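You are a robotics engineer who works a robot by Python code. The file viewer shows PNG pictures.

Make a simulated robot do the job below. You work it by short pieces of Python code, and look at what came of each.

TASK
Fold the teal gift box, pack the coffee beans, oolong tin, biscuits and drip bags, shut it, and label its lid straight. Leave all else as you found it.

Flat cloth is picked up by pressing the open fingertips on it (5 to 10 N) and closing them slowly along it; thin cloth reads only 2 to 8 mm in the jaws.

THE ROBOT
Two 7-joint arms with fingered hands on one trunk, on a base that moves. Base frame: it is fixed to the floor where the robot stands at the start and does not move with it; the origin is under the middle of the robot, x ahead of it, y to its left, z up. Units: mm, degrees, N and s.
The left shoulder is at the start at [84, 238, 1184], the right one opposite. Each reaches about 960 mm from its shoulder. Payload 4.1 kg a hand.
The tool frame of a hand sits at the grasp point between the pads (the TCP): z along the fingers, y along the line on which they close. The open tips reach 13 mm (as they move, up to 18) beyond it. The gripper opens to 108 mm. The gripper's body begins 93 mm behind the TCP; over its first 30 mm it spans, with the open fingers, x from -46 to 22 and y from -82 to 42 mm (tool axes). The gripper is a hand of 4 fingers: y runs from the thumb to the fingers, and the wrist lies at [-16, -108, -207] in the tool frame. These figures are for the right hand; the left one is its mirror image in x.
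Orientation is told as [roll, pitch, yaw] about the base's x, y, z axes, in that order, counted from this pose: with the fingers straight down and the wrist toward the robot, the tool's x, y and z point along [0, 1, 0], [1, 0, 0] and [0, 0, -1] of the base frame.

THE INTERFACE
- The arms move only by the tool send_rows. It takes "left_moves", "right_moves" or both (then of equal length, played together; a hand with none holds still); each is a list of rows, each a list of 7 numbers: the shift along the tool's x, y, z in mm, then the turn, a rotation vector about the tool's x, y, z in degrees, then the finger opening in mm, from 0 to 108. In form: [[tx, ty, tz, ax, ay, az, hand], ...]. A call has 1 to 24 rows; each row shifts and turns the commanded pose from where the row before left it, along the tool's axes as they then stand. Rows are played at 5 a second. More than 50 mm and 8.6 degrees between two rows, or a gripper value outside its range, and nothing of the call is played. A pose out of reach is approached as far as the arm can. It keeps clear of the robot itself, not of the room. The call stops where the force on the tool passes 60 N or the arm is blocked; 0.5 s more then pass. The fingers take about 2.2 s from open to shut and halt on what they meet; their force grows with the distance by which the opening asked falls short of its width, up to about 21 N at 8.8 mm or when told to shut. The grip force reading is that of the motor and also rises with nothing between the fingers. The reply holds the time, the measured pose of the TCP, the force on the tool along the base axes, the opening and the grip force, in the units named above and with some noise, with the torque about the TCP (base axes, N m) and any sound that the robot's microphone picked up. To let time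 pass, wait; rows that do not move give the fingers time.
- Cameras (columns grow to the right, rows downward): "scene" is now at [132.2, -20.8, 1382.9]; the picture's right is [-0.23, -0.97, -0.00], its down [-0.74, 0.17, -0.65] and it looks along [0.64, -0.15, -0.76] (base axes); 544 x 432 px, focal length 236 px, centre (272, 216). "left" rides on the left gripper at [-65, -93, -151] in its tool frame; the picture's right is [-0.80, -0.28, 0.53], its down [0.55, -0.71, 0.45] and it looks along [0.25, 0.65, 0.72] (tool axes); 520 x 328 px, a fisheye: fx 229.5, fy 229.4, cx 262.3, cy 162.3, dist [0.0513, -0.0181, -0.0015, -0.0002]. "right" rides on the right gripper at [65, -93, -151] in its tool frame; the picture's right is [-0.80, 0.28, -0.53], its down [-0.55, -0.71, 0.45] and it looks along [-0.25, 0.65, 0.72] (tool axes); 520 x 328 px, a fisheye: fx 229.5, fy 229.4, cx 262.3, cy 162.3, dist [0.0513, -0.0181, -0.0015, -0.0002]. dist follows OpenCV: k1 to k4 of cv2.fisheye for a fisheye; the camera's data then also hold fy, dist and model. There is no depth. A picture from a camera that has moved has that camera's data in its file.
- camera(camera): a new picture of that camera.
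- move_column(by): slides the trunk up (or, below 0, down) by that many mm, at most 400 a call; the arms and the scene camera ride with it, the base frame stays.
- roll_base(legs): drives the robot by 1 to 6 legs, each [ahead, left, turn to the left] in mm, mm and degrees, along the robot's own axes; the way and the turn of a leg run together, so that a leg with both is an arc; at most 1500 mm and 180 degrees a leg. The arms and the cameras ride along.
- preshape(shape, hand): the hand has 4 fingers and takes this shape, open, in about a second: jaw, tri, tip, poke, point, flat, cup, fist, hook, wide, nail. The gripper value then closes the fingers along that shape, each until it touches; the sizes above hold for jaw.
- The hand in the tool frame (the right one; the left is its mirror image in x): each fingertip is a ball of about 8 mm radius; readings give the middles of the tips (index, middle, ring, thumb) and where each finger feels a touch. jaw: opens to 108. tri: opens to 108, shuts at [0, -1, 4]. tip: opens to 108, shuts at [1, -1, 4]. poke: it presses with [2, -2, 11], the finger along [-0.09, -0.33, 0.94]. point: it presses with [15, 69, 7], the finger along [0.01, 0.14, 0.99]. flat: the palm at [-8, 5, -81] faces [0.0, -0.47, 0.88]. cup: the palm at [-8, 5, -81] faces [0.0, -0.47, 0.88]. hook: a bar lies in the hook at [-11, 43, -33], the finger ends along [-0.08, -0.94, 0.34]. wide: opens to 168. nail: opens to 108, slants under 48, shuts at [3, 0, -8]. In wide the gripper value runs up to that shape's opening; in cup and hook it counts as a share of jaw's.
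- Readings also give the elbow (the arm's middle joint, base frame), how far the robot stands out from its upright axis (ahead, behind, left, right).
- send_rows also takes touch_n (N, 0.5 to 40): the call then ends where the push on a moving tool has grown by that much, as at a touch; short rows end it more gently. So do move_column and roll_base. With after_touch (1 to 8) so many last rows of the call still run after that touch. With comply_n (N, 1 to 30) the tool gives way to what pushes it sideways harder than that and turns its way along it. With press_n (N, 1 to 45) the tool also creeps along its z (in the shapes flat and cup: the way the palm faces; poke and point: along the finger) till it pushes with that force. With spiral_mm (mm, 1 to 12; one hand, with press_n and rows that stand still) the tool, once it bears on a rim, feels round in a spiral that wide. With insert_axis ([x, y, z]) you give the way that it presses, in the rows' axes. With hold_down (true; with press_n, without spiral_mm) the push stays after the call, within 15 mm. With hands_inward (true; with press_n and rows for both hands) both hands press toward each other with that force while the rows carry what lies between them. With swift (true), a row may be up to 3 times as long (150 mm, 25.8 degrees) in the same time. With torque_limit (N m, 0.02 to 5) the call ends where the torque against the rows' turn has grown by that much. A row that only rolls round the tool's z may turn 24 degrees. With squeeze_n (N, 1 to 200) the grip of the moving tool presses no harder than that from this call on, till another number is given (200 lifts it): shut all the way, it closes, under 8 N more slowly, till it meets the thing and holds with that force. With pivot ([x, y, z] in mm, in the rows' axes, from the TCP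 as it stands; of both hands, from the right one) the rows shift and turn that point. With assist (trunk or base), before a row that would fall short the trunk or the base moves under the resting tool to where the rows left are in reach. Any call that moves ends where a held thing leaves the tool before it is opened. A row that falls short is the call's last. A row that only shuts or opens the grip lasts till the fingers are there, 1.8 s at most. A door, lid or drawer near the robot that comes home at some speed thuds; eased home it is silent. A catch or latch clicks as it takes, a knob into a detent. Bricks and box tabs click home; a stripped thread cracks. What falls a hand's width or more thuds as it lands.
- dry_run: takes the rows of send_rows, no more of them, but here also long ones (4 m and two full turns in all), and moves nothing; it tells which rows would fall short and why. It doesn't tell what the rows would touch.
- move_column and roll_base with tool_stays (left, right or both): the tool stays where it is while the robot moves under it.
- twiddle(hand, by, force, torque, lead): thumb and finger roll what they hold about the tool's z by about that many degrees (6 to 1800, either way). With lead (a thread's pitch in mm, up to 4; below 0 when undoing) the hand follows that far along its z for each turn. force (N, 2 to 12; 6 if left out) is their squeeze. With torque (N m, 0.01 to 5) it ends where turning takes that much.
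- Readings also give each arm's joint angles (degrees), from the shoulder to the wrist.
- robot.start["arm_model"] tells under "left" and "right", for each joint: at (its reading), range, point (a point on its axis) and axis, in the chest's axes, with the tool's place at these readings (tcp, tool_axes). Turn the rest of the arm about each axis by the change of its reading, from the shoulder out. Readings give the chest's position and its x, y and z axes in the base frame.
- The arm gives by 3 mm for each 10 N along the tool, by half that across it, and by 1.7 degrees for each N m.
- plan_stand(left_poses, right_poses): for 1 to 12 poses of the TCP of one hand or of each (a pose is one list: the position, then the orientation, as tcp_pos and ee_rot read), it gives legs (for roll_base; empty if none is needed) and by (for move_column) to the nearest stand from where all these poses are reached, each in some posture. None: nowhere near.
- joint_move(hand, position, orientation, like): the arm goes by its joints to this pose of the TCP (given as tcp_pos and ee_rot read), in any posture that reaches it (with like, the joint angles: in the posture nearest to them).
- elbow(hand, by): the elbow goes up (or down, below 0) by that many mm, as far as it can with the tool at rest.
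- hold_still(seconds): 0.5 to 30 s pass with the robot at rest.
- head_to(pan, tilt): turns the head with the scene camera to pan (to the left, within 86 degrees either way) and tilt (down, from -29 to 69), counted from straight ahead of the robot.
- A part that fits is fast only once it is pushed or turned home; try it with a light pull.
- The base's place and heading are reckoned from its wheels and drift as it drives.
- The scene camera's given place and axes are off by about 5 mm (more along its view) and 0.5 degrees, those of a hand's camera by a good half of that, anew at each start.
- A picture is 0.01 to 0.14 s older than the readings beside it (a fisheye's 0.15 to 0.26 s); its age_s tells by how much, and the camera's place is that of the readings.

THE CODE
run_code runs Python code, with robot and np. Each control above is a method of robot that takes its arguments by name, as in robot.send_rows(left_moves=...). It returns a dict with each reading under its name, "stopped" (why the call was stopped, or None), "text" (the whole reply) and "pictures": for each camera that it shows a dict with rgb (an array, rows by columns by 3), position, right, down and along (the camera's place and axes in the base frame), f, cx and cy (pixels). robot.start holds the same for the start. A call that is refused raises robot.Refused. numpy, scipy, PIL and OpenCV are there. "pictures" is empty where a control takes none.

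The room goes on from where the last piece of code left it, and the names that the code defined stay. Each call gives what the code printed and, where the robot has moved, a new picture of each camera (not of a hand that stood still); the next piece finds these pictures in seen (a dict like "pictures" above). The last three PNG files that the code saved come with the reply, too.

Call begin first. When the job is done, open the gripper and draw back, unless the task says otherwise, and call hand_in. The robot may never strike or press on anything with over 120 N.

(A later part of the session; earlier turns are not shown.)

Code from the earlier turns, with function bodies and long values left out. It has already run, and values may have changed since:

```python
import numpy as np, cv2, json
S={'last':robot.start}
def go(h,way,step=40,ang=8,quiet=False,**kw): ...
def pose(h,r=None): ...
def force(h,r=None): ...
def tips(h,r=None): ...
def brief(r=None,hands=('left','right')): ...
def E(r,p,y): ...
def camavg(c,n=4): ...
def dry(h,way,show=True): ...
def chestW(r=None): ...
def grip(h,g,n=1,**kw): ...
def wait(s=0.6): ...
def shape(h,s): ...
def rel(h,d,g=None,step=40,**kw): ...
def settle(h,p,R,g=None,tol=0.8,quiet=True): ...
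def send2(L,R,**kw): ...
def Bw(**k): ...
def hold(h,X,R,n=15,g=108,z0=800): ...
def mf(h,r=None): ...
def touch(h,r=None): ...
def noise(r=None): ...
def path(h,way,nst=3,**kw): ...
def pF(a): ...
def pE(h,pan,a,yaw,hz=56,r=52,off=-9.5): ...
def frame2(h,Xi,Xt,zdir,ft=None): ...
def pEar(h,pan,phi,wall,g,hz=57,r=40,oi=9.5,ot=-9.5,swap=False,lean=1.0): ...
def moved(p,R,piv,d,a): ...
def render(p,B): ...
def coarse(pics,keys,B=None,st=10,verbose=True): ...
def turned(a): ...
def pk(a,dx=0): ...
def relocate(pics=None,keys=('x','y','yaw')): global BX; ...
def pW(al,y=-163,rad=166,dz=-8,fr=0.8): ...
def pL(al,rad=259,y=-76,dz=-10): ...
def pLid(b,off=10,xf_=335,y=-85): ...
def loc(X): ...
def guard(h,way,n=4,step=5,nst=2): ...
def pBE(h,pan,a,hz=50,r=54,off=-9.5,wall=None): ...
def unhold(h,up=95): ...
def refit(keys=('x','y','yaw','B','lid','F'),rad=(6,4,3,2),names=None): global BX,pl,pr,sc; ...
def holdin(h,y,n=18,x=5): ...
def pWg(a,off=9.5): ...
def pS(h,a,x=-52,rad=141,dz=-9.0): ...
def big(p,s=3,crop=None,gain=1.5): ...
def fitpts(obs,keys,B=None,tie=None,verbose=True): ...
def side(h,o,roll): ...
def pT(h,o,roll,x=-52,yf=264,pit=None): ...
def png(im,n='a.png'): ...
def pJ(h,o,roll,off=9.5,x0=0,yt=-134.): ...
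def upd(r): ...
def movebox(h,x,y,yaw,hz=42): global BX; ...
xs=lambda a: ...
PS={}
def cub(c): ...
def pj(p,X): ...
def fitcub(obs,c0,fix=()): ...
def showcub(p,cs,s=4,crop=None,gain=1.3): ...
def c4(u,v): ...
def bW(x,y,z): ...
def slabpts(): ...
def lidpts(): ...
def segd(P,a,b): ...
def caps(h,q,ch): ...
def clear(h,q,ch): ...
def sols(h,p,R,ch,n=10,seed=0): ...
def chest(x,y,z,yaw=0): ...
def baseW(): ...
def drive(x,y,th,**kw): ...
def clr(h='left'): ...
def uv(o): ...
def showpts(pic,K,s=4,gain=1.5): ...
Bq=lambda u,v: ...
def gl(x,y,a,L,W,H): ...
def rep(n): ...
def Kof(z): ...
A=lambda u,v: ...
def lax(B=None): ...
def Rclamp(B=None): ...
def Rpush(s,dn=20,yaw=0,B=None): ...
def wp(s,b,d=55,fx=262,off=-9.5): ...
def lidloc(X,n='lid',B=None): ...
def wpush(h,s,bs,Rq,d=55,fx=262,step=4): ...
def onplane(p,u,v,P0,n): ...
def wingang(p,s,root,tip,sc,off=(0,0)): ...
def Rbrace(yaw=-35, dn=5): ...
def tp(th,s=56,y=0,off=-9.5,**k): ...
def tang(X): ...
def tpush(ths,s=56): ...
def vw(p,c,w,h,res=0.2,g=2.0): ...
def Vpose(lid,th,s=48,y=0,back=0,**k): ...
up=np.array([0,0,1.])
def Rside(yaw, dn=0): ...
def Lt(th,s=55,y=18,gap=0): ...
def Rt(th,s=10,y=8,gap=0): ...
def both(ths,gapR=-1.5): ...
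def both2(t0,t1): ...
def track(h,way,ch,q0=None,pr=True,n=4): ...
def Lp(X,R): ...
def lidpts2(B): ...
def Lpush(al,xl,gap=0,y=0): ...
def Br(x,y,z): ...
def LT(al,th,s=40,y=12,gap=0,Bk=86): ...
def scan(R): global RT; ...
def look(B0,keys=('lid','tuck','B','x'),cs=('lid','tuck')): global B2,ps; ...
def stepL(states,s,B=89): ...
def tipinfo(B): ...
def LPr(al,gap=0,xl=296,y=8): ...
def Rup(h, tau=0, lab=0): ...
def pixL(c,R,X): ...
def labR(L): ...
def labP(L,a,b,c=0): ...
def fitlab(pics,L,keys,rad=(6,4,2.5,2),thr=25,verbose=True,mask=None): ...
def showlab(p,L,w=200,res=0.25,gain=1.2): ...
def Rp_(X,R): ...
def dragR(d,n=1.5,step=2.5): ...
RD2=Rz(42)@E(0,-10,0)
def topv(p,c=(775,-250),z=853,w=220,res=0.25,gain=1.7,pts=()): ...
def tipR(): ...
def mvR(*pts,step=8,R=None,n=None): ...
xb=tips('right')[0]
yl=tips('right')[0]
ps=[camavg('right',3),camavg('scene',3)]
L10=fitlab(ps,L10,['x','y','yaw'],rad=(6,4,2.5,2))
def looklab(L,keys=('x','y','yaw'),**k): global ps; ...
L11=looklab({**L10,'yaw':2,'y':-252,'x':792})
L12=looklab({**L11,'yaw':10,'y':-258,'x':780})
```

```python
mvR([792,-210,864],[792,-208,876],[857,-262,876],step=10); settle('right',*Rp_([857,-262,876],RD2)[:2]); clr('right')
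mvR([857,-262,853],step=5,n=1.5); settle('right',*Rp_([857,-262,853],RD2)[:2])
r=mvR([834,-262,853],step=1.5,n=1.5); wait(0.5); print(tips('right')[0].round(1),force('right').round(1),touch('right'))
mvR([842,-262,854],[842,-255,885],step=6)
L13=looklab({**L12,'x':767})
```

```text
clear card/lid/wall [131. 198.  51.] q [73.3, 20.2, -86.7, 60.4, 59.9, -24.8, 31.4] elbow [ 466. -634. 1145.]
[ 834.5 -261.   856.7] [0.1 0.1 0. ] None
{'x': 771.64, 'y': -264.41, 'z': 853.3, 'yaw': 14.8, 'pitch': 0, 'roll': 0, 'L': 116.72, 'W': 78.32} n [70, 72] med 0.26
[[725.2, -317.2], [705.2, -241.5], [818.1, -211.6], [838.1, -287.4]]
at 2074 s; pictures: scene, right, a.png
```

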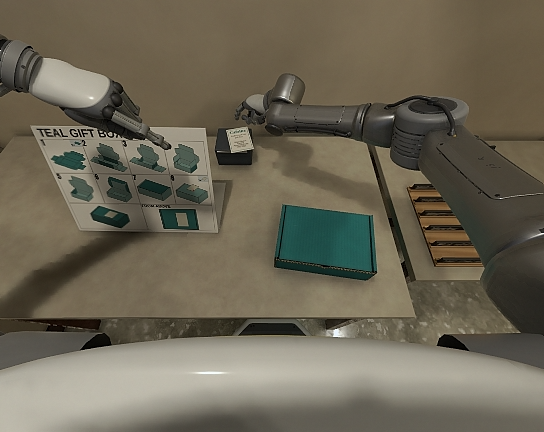

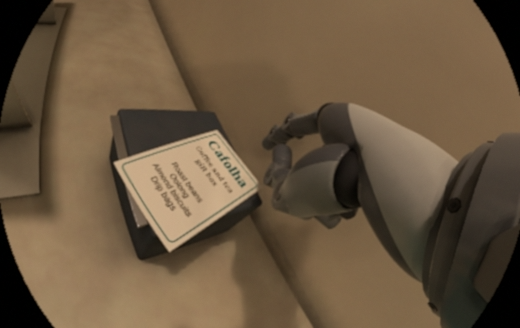

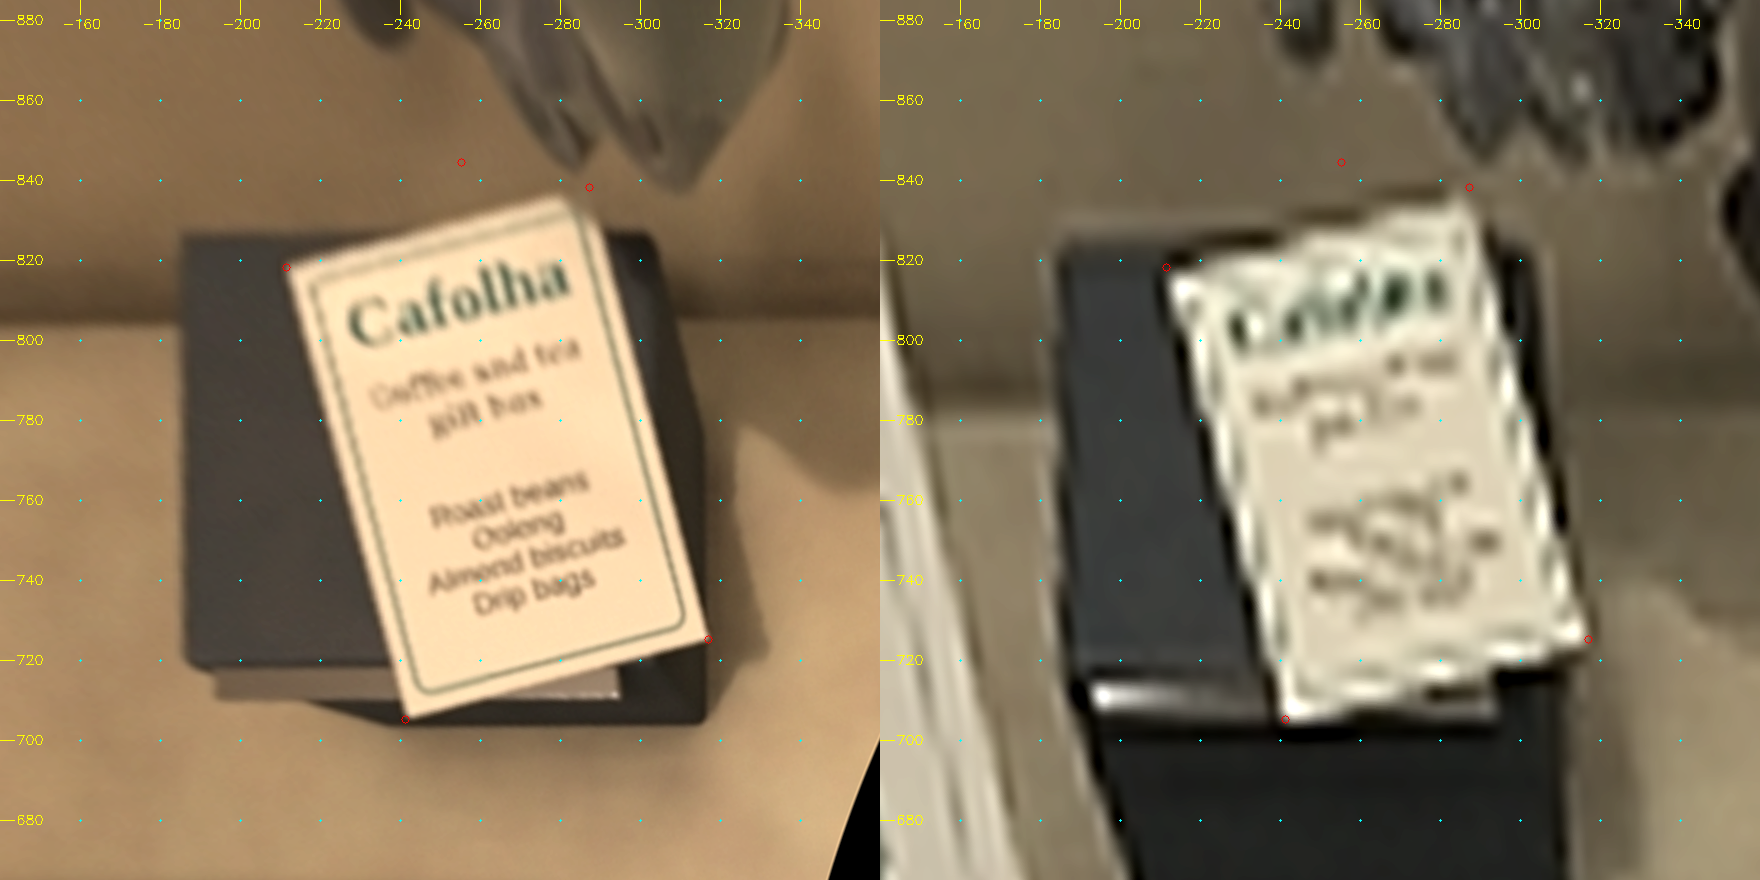

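```python
mvR([852,-279,875],step=8); mvR([852,-279,851.5],step=5,n=1.5); settle('right',*Rp_([852,-279,851.5],RD2)[:2])
r=mvR([834.5,-279,851.5],step=1.5,n=1.5); wait(0.5); print(tips('right')[0].round(1),force('right').round(1),touch('right'))
mvR([842,-279,852],[842,-245,880],step=6)
L13=looklab({**L13,'x':766})
```

```text
[ 836.2 -279.4  853.1] [-0.4  0.1  0.1] None
{'x': 766.22, 'y': -263.42, 'z': 853.3, 'yaw': 13.26, 'pitch': 0, 'roll': 0, 'L': 116.72, 'W': 78.32} n [63, 65] med 0.22
[[718.4, -314.9], [700.4, -238.7], [814.0, -211.9], [832.0, -288.2]]
at 2084 s; pictures: scene, right, a.png
```

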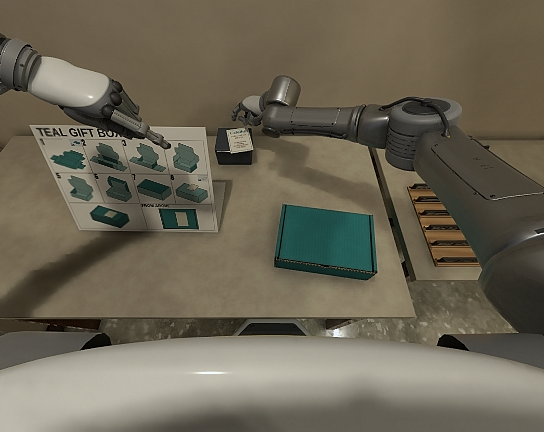

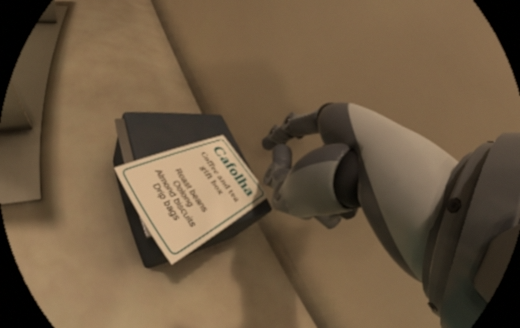

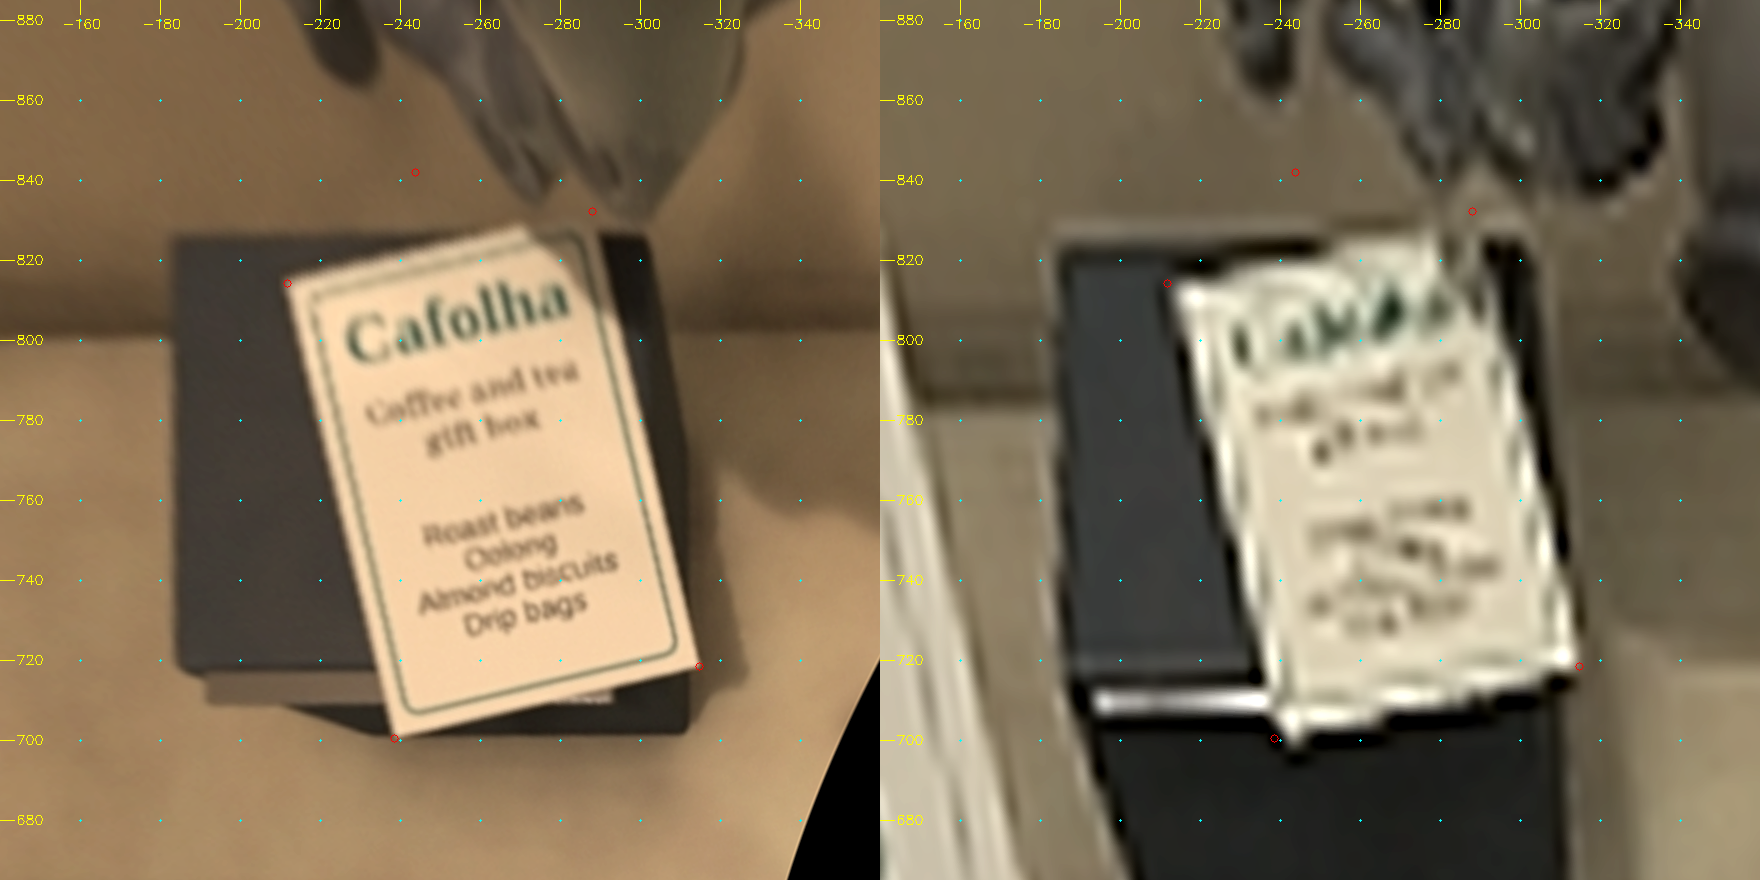

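```python
mvR([824.5,-225,872],step=8); settle('right',*Rp_([824.5,-225,868],RD2)[:2])
r=mvR([824.5,-225,855],step=1,n=1.5); wait(0.5); print(tips('right')[0].round(1),force('right').round(1),touch('right'))
dragR([-16,-2,0],n=2.5,step=2)
p=tips('right')[0]; mvR(p+[6,0,3],p+[10,-15,18],step=5)
L14=looklab({**L13,'x':759,'yaw':17})
```

```text
STOP stopped in row 10 (right hand): the force on the tool changed by as much as was asked; the commanded pose now lies on the row's line, as far along as the tool got
[ 824.4 -224.1  860.7] [0.6 0.  2. ] right_touch: [[15.8, 67.3, 5.9], -, -, -]
None [ 809.  -224.9  860. ] [ 1.3 -0.3  3.8] right_touch: [[15.1, 66.5, 4.8], -, -, -]
{'x': 761.19, 'y': -271.24, 'z': 853.3, 'yaw': 17.37, 'pitch': 0, 'roll': 0, 'L': 116.72, 'W': 78.32} n [52, 56] med 0.34
[[717.2, -326.0], [693.8, -251.3], [805.2, -216.4], [828.6, -291.2]]
at 2095 s; pictures: scene, right, a.png
```

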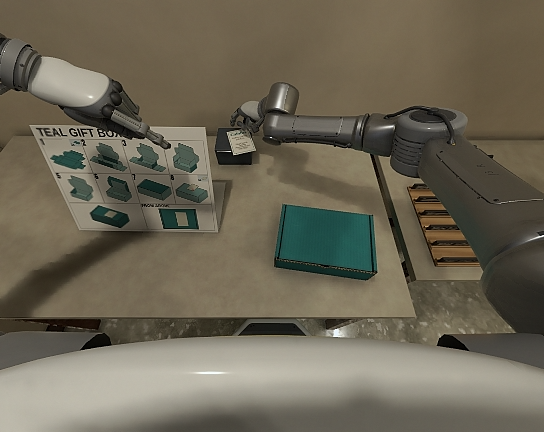

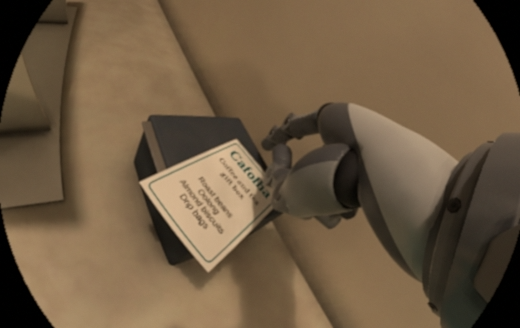

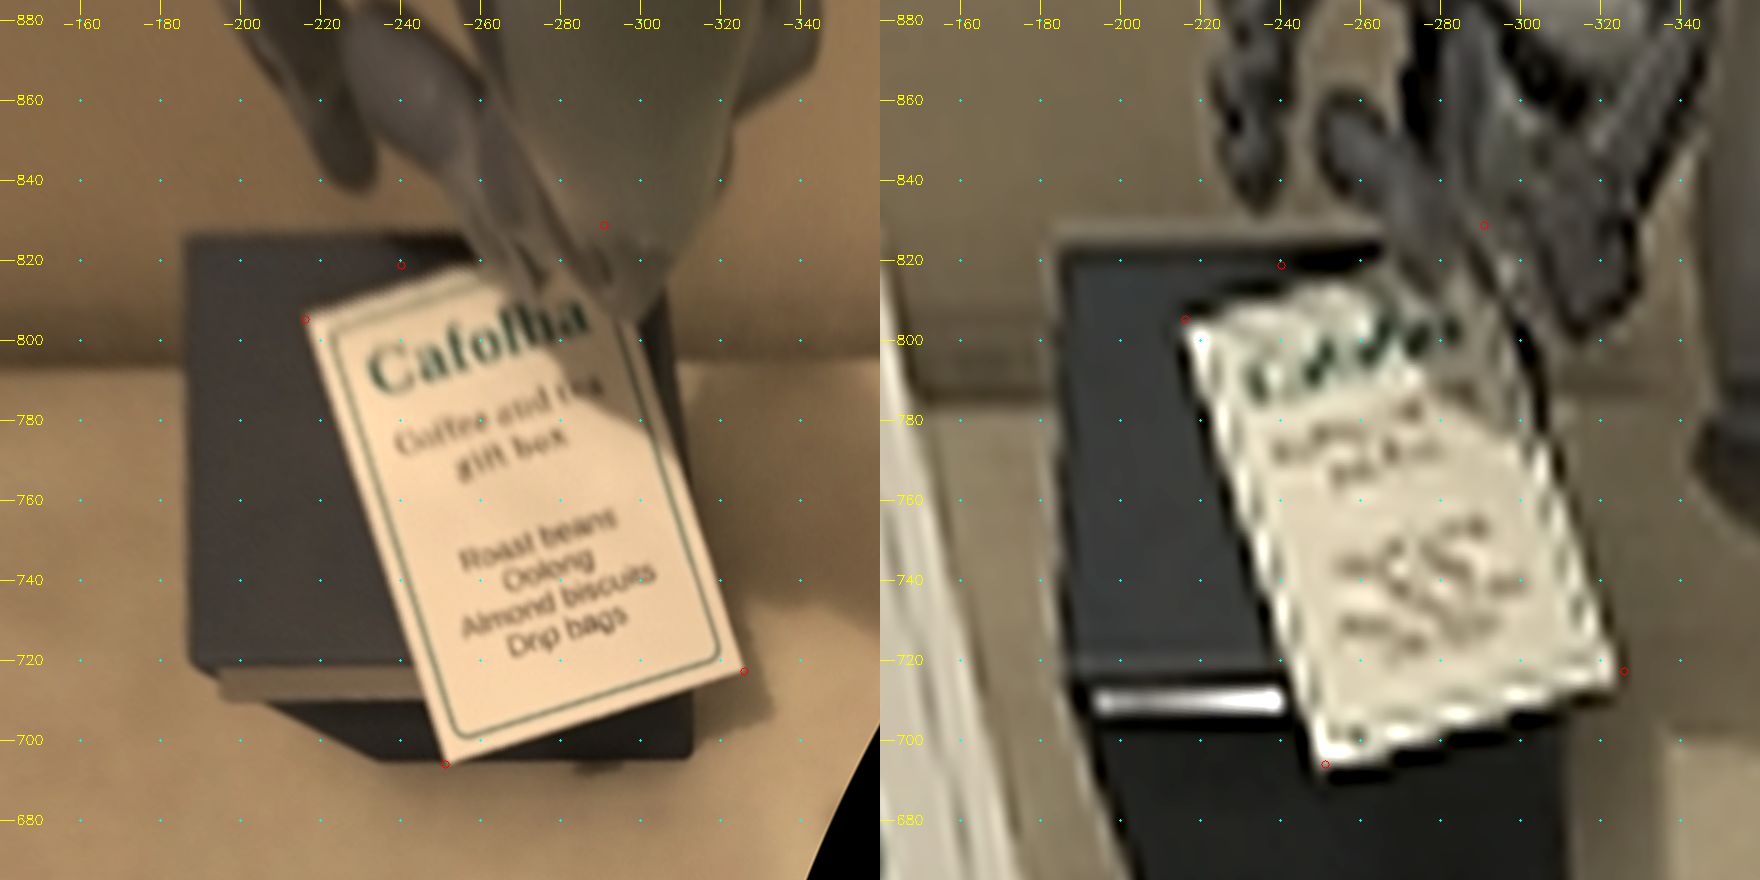

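```python
mvR([825,-257,874],step=8); settle('right',*Rp_([825,-257,868],RD2)[:2])
r=mvR([825,-257,855],step=1,n=1.5); wait(0.5); print(tips('right')[0].round(1),force('right').round(1),touch('right'))
dragR([-24,-4,0],n=2.5,step=2)
L15=looklab({**L14,'x':742,'y':-275},c=(755,-260))
```

```text
STOP stopped in row 11 (right hand): the force on the tool changed by as much as was asked; the commanded pose now lies on the row's line, as far along as the tool got
[ 825.4 -256.2  860.8] [-0.5  0.3  0.9] right_touch: [[14.9, 67.0, 6.3], -, -, -]
None [ 801.1 -260.   860.4] [ 1.7 -0.1  3.6] right_touch: [[14.6, 67.6, 6.6], -, -, -]
{'x': 744.39, 'y': -272.73, 'z': 853.3, 'yaw': 17.61, 'pitch': 0, 'roll': 0, 'L': 116.72, 'W': 78.32} n [53, 58] med 0.25
[[700.6, -327.7], [676.9, -253.1], [788.2, -217.7], [811.9, -292.4]]
at 2105 s; pictures: scene, right, a.png
```

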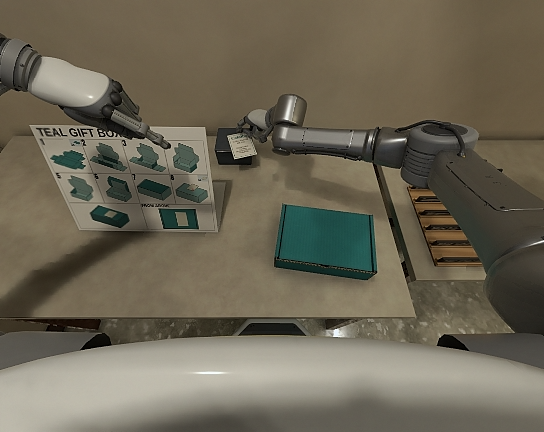

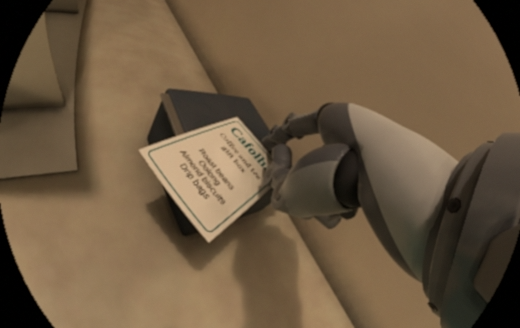

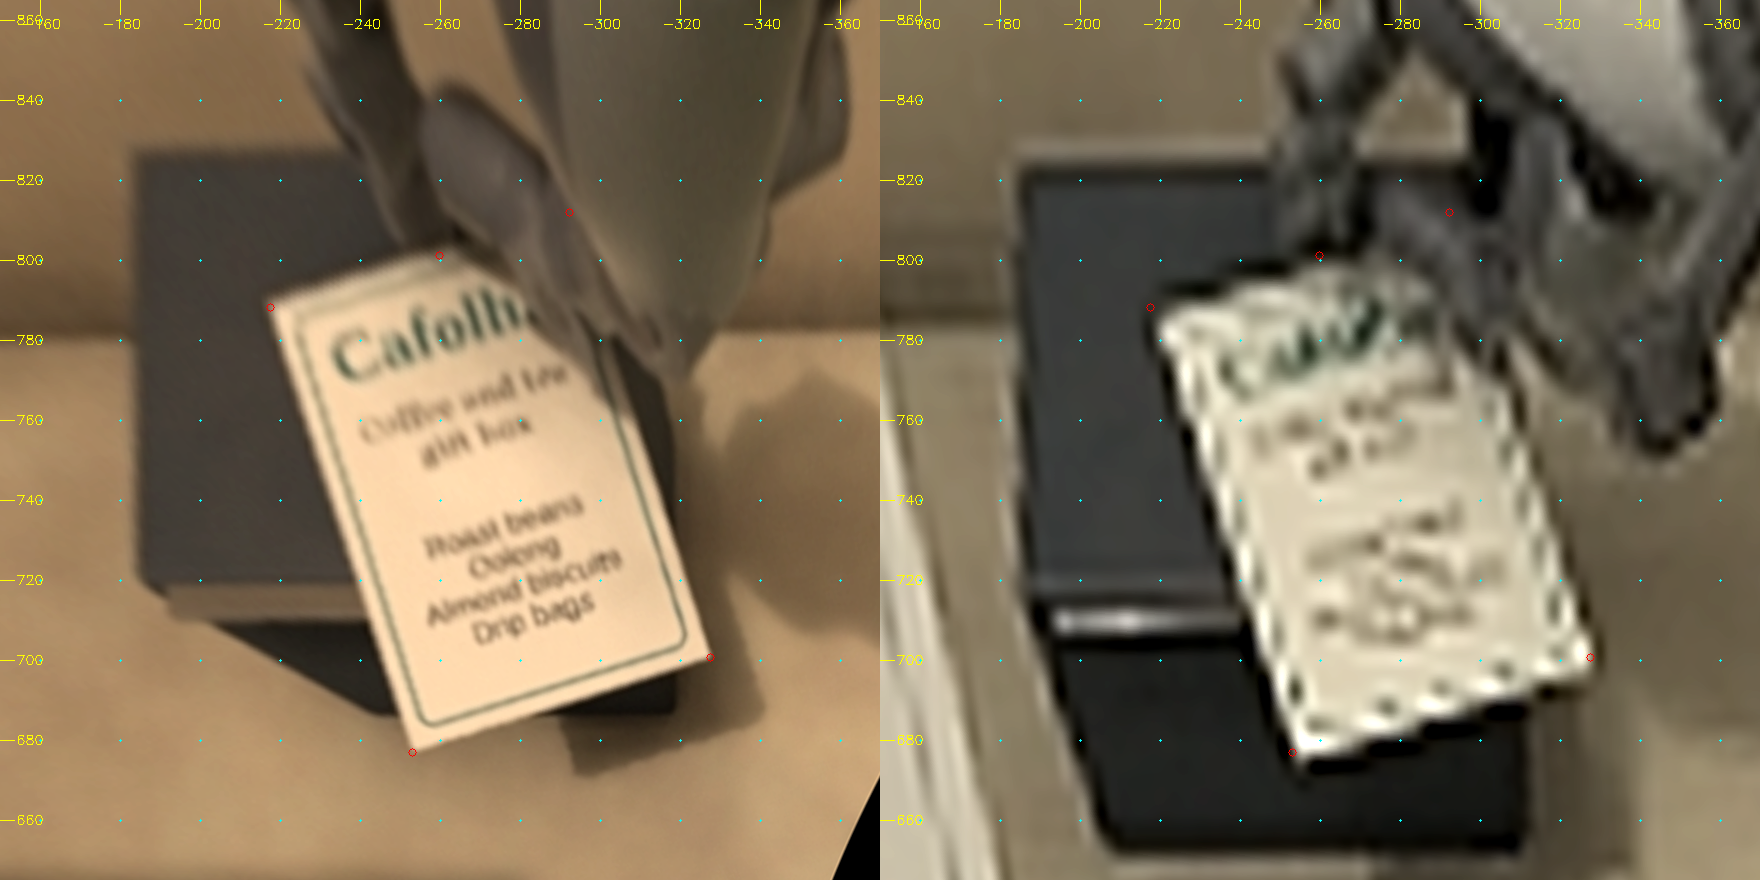

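```python
dragR([-15,-1.5,0],n=2.5,step=1.5)
p=tips('right')[0]; dragR([6,0,0],n=1,step=2); mvR(p+[9,0,8],p+[15,-25,50],step=6)
L16=looklab({**L15,'x':730,'y':-274},c=(755,-260)); PS['lb7']=ps[0]
```

```text
None [ 784.9 -260.8  860.7] [ 1.2 -1.2  2.7] right_touch: [[16.5, 66.0, 7.2], -, -, -]
None [ 788.4 -266.3  862.3] [-0.1  0.1  1.1] right_touch: [[15.7, 65.2, 6.6], -, -, -]
{'x': 726.69, 'y': -278.67, 'z': 853.3, 'yaw': 19.58, 'pitch': 0, 'roll': 0, 'L': 116.72, 'W': 78.32} n [72, 72] med 0.19
[[684.8, -335.1], [658.6, -261.3], [768.6, -222.2], [794.8, -296.0]]
at 2113 s; pictures: scene, right, a.png
```

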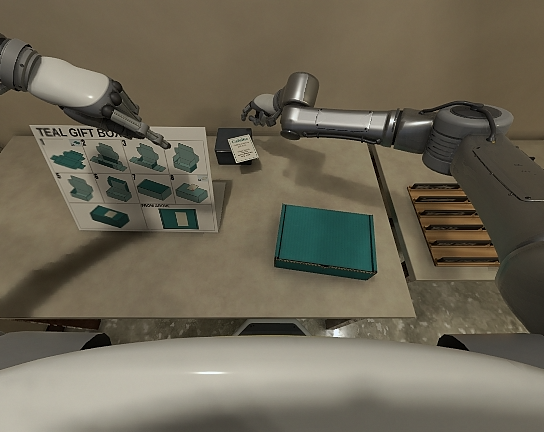

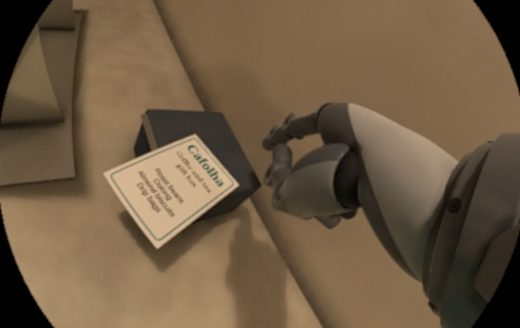

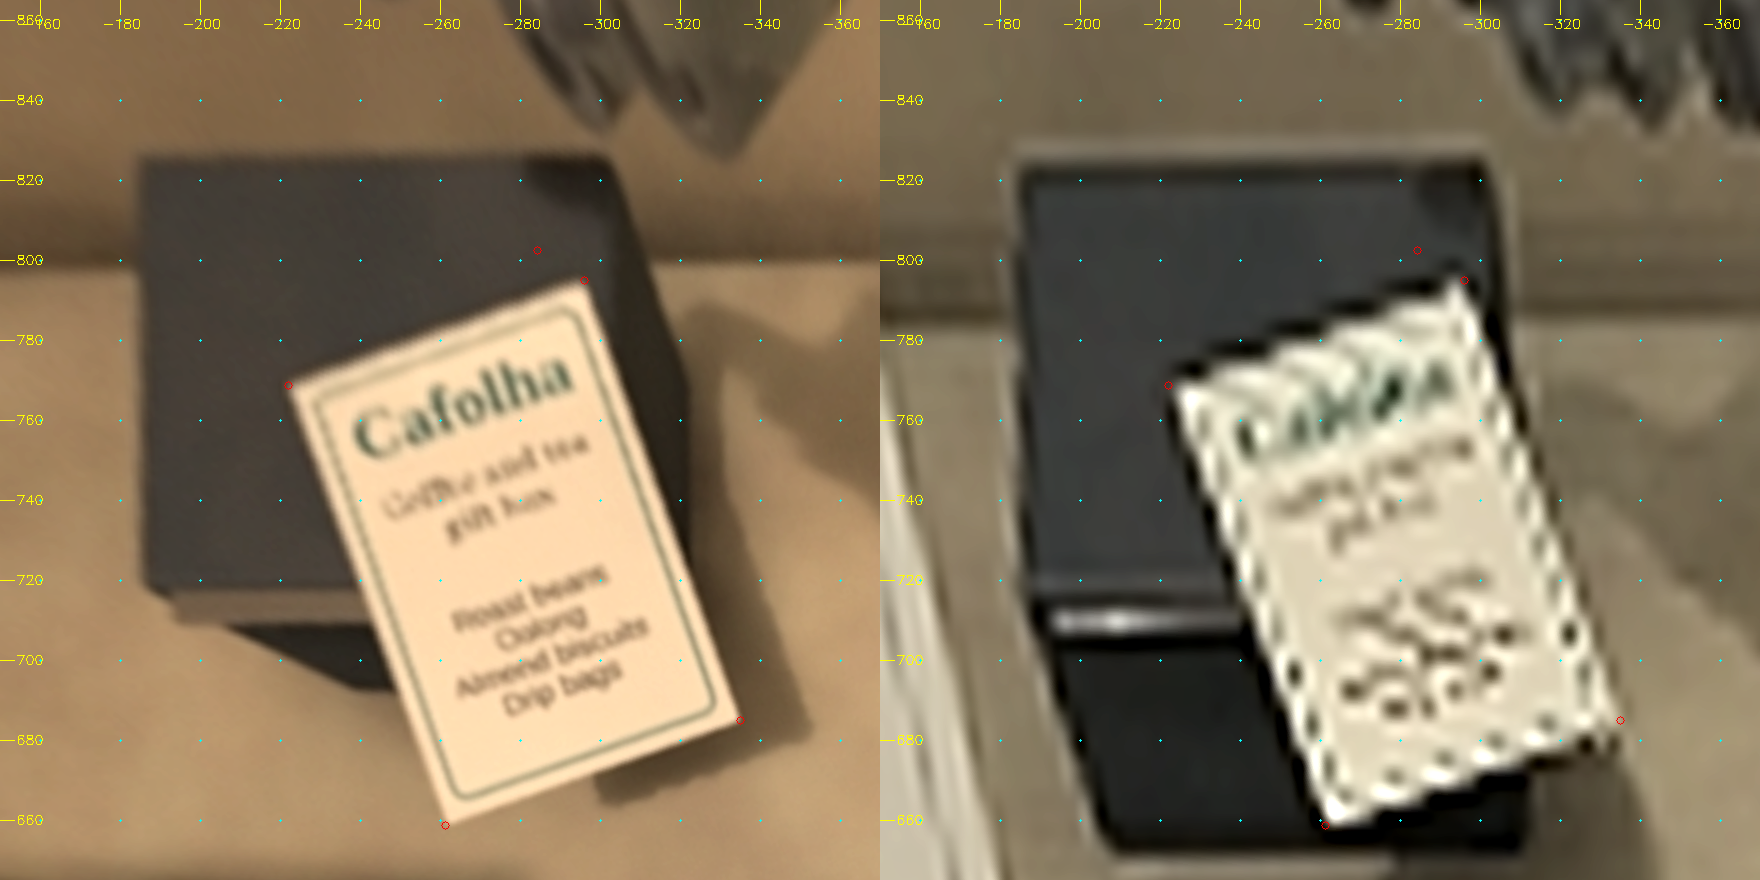

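```python
RU=Rup(L16['yaw'])
wa=[(np.array([690,-420,970.]),RD2,108),(np.array([660,-450,980.]),E(0,0,85),108),(np.array([655,-440,970.]),Rup(28,35),30),(np.array([650,-380,930.]),Rup(22,5),30)]
dry('right',wa); q=track('right',wa,chestW())
go('right',wa[:1],step=20,ang=6,quiet=True); shape('right','tri')
go('right',wa[1:],step=20,ang=6,quiet=True); brief(hands=('right',)); clr('right')
Pp=labP(L16,-1+20/58.4,0); zt=RU[:,2]; tgt=Pp-zt*4; tgt[2]=853.5; print(tgt)
w=[(tgt-zt*55+up*25,RU,30),(tgt-zt*50,RU,30),(tgt,RU,30)]; dry('right',w); track('right',w,chestW())
```

```text
every row is in reach
right fingertips at the last pose, as now bent (base frame): [[745.0, -177.0, 864.0], [688.0, -194.0, 944.0], [673.0, -186.0, 947.0], [723.0, -192.0, 899.0]]
   right [ 690. -420.  970.] q [ 67.  49. -76. 108.  44. -43.  48.] err 0.0 clr [137. 200. 124.] elb [ 415. -817. 1180.]
   right [ 660. -450.  980.] q [ 75.  49. -71.  96. 103. -53. -29.] err 0.0 clr [206. 237. 160.] elb [ 429. -805. 1227.]
   right [ 655. -440.  970.] q [  76.   53.  -85.  118.   69.  -52. -114.] err 0.0 clr [191. 173. 180.] elb [ 417. -826. 1241.]
   right [ 650. -380.  930.] q [ 59.  38. -88. 116.   9. -66. -91.] err 0.0 clr [139.  77. 258.] elb [ 411. -775. 1099.]
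t 2123.7 stopped None
  right [ 650.4 -381.7  932. ] [-22.9  84.8 179.4] F [ 0.5 -0.1  0. ] w 31.6 gf 0.1 tri elb [ 421. -778. 1120.]
   clear card/lid/wall [140.  80. 294.] q [63.3, 39.4, -92.3, 116.7, 9.2, -64.8, -86.5] elbow [ 422. -775. 1122.]
[ 686.76 -292.87  853.5 ]
every row is in reach
right fingertips at the last pose, as now bent (base frame): [[760.0, -74.0, 829.0], [749.0, -59.0, 829.0], [687.0, -83.0, 859.0], [753.0, -67.0, 875.0]]
   right [ 635. -311.  878.] q [ 59.  25. -95. 104.  -1. -70. -81.] err 0.0 clr [ 67.  48. 299.] elb [ 420. -695. 1057.]
   right [ 640. -310.  854.] q [ 57.  24. -96.  99.  -3. -67. -80.] err 0.0 clr [ 67.  36. 306.] elb [ 415. -690. 1045.]
   right [ 687. -293.  854.] q [ 60.  21. -95.  90.   0. -61. -82.] err 0.0 clr [ 50.  39. 259.] elb [ 425. -666. 1055.]
at 2124 s; pictures: scene, right
```

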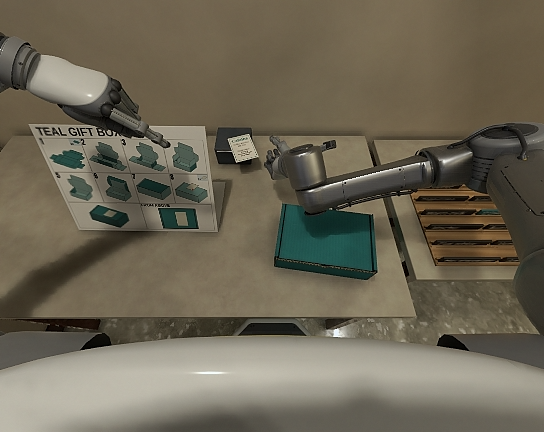

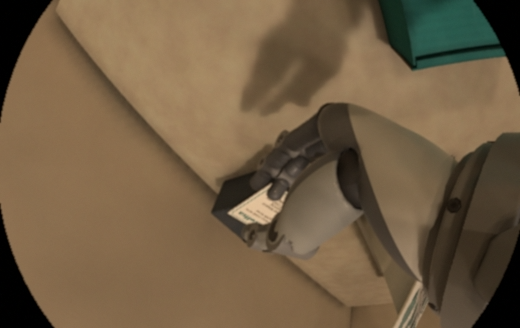

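```python
tgt[2]=854.5
w=[(tgt-zt*72+up*40,RU,30),(tgt-zt*62,RU,30)]
go('right',w,step=12,ang=4,quiet=True); settle('right',*w[1][:2]); clr('right')
ps=[camavg('right',2),camavg('scene',2)]; L17=fitlab(ps,L16,['x','y','yaw']); PS['lb8']=ps[0]
Pp=labP(L17,-1+20/58.4,0); tgt=Pp-zt*4; tgt[2]=854.5; print(tgt)
r=guard('right',[(tgt,RU,30)],n=2,step=5); settle('right',tgt,RU); clr('right')
grip('right',14); wait(0.6); print(tips('right').round(1),touch('right'))
ps=[camavg('right',3),camavg('scene',3)]; L18=fitlab(ps,L17,['x','y','yaw'])
png(np.hstack([showlab(p,L18,200,0.22) for p in ps]),'a.png')
```

```text
clear card/lid/wall [ 69.  35. 320.] q [56.7, 24.4, -96.8, 102.2, -4.0, -69.4, -80.1] elbow [ 413. -695. 1044.]
{'x': 724.66, 'y': -278.62, 'z': 853.3, 'yaw': 19.16, 'pitch': 0, 'roll': 0, 'L': 116.72, 'W': 78.32} n [58, 71] med 0.19
[ 684.65 -292.56  854.5 ]
   clear card/lid/wall [ 49.  53. 265.] q [59.4, 20.7, -94.9, 91.4, -0.4, -62.3, -81.1] elbow [ 424. -666. 1052.]
[[ 690.6 -299.6  837.9]
 [ 684.8 -281.4  840.3]
 [ 618.8 -286.8  861. ]
 [ 686.4 -292.3  869.6]] None
{'x': 723.16, 'y': -279.07, 'z': 853.3, 'yaw': 19.12, 'pitch': 0, 'roll': 0, 'L': 116.72, 'W': 78.32} n [49, 65] med 0.24
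at 2136 s; pictures: scene, right, a.png
```

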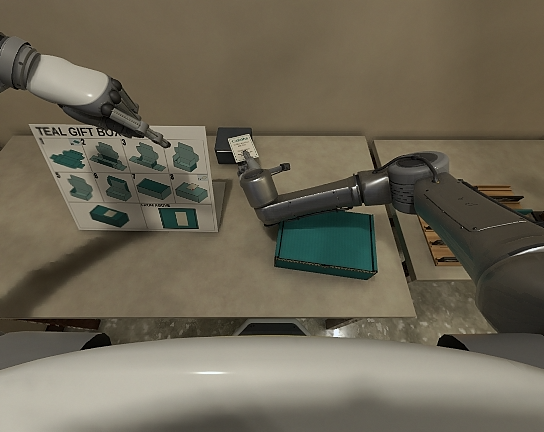

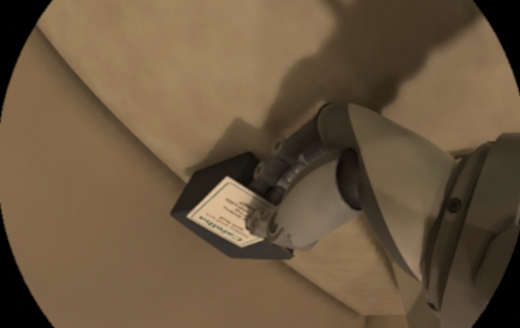

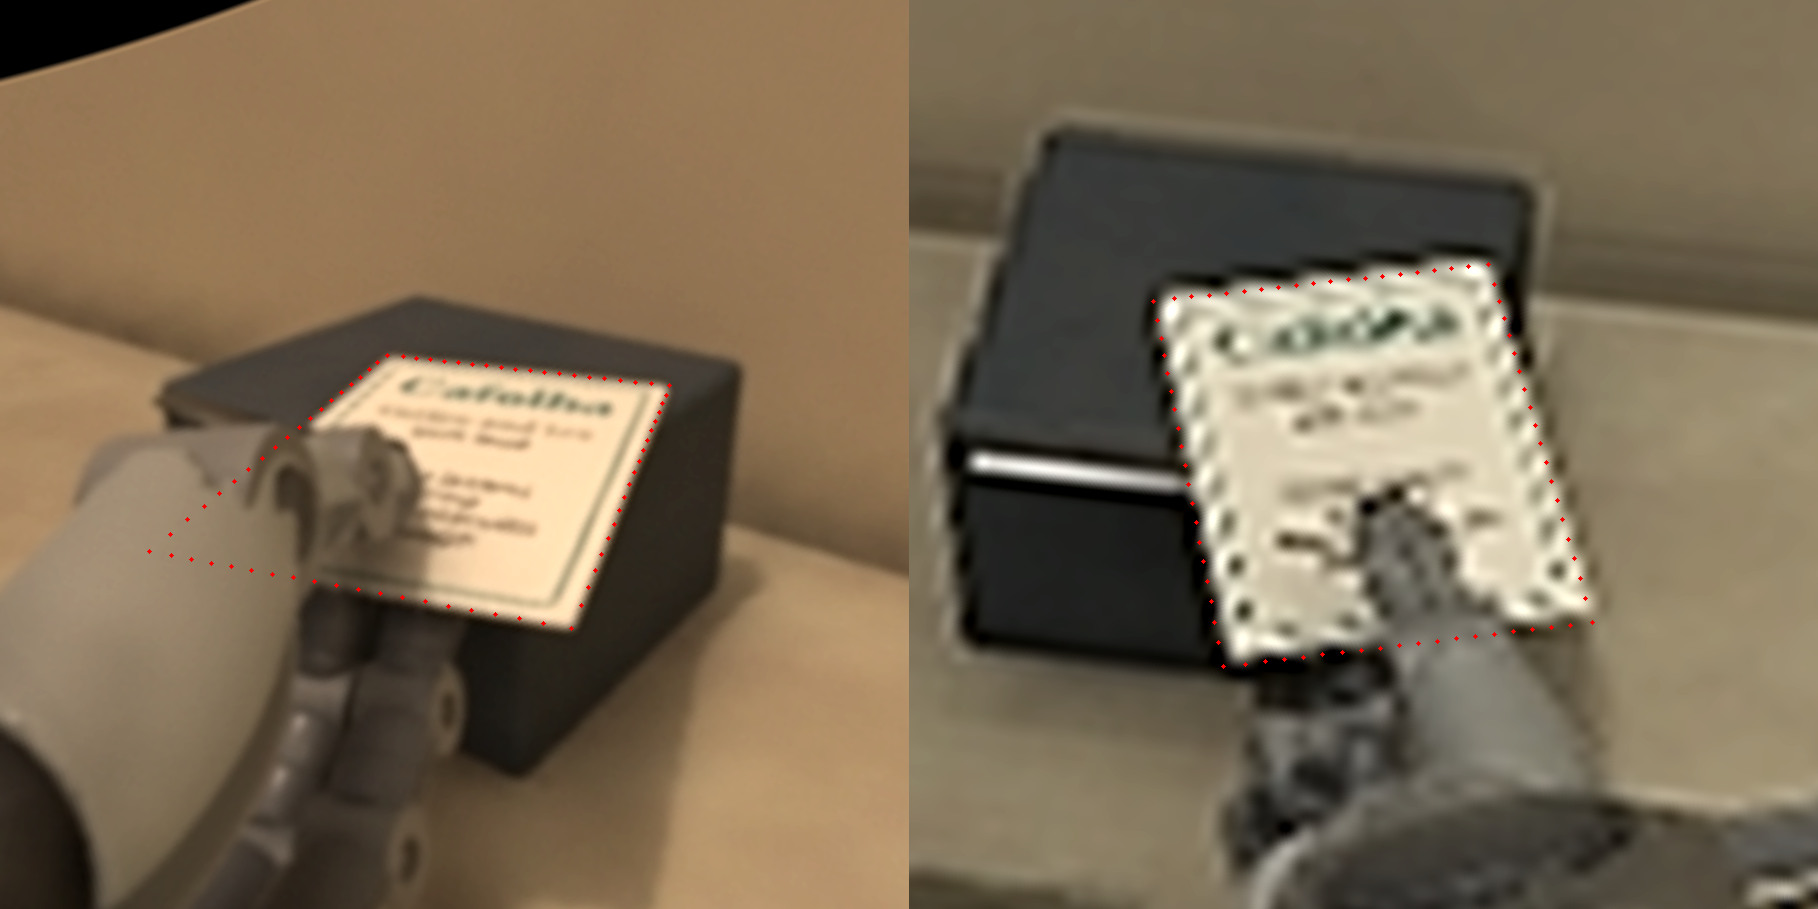

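```python
rel('right',[0,0,1.2],quiet=True)
grip('right',6,squeeze_n=6); wait(0.5)
r=grip('right',0,3,squeeze_n=6); wait(0.6); brief(hands=('right',)); print(S['last']['right_fingertips'])
p,R=pose('right'); r=path('right',[(p+up*15,R,0)],step=2.5,nst=3); brief(hands=('right',)); print(S['last']['right_fingertips'])
ps=[camavg('right',3),camavg('scene',3)]; L19=fitlab(ps,{**L18,'z':870},['x','y','z','yaw','pitch','roll'],rad=(10,8,6,4,2.5,2))
png(np.hstack([showlab(p,L19,200,0.22) for p in ps]),'a.png')
```

```text
t 2139.6 stopped None
  right [ 683.  -294.2  854.9] [-144.5   89.7   54.7] F [-0.6  0.4 -0.2] w 0.0 gf 6.4 tri elb [ 423. -670. 1054.]
   > right_touch: [[9.5, 0.1, 4.1], [-9.1, -1.9, 3.5], -, [0.3, -1.1, 2.8]]
[[9.0, 6.3, 3.8], [-10.0, 4.2, 3.8], [-26.7, -6.1, -70.8], [1.2, -7.6, 3.2]]
t 2141.9 stopped None
  right [ 681.6 -293.3  869.6] [-144.6   89.7   54.6] F [-0.7 -0.5  0.1] w 0.0 gf 5.9 tri elb [ 427. -672. 1060.]
   > right_touch: [[10.3, -0.4, 4.0], [-8.8, -2.1, 2.8], -, [1.0, -0.8, 4.5]]
[[9.0, 6.3, 3.8], [-9.5, 4.5, 3.7], [-27.3, -4.1, -70.9], [1.2, -7.6, 3.2]]
{'x': 724.89, 'y': -277.87, 'z': 871.51, 'yaw': 18.99, 'pitch': -5.02, 'roll': 5.06, 'L': 116.72, 'W': 78.32} n [54, 66] med 0.14
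at 2142 s; pictures: scene, right, a.png
```

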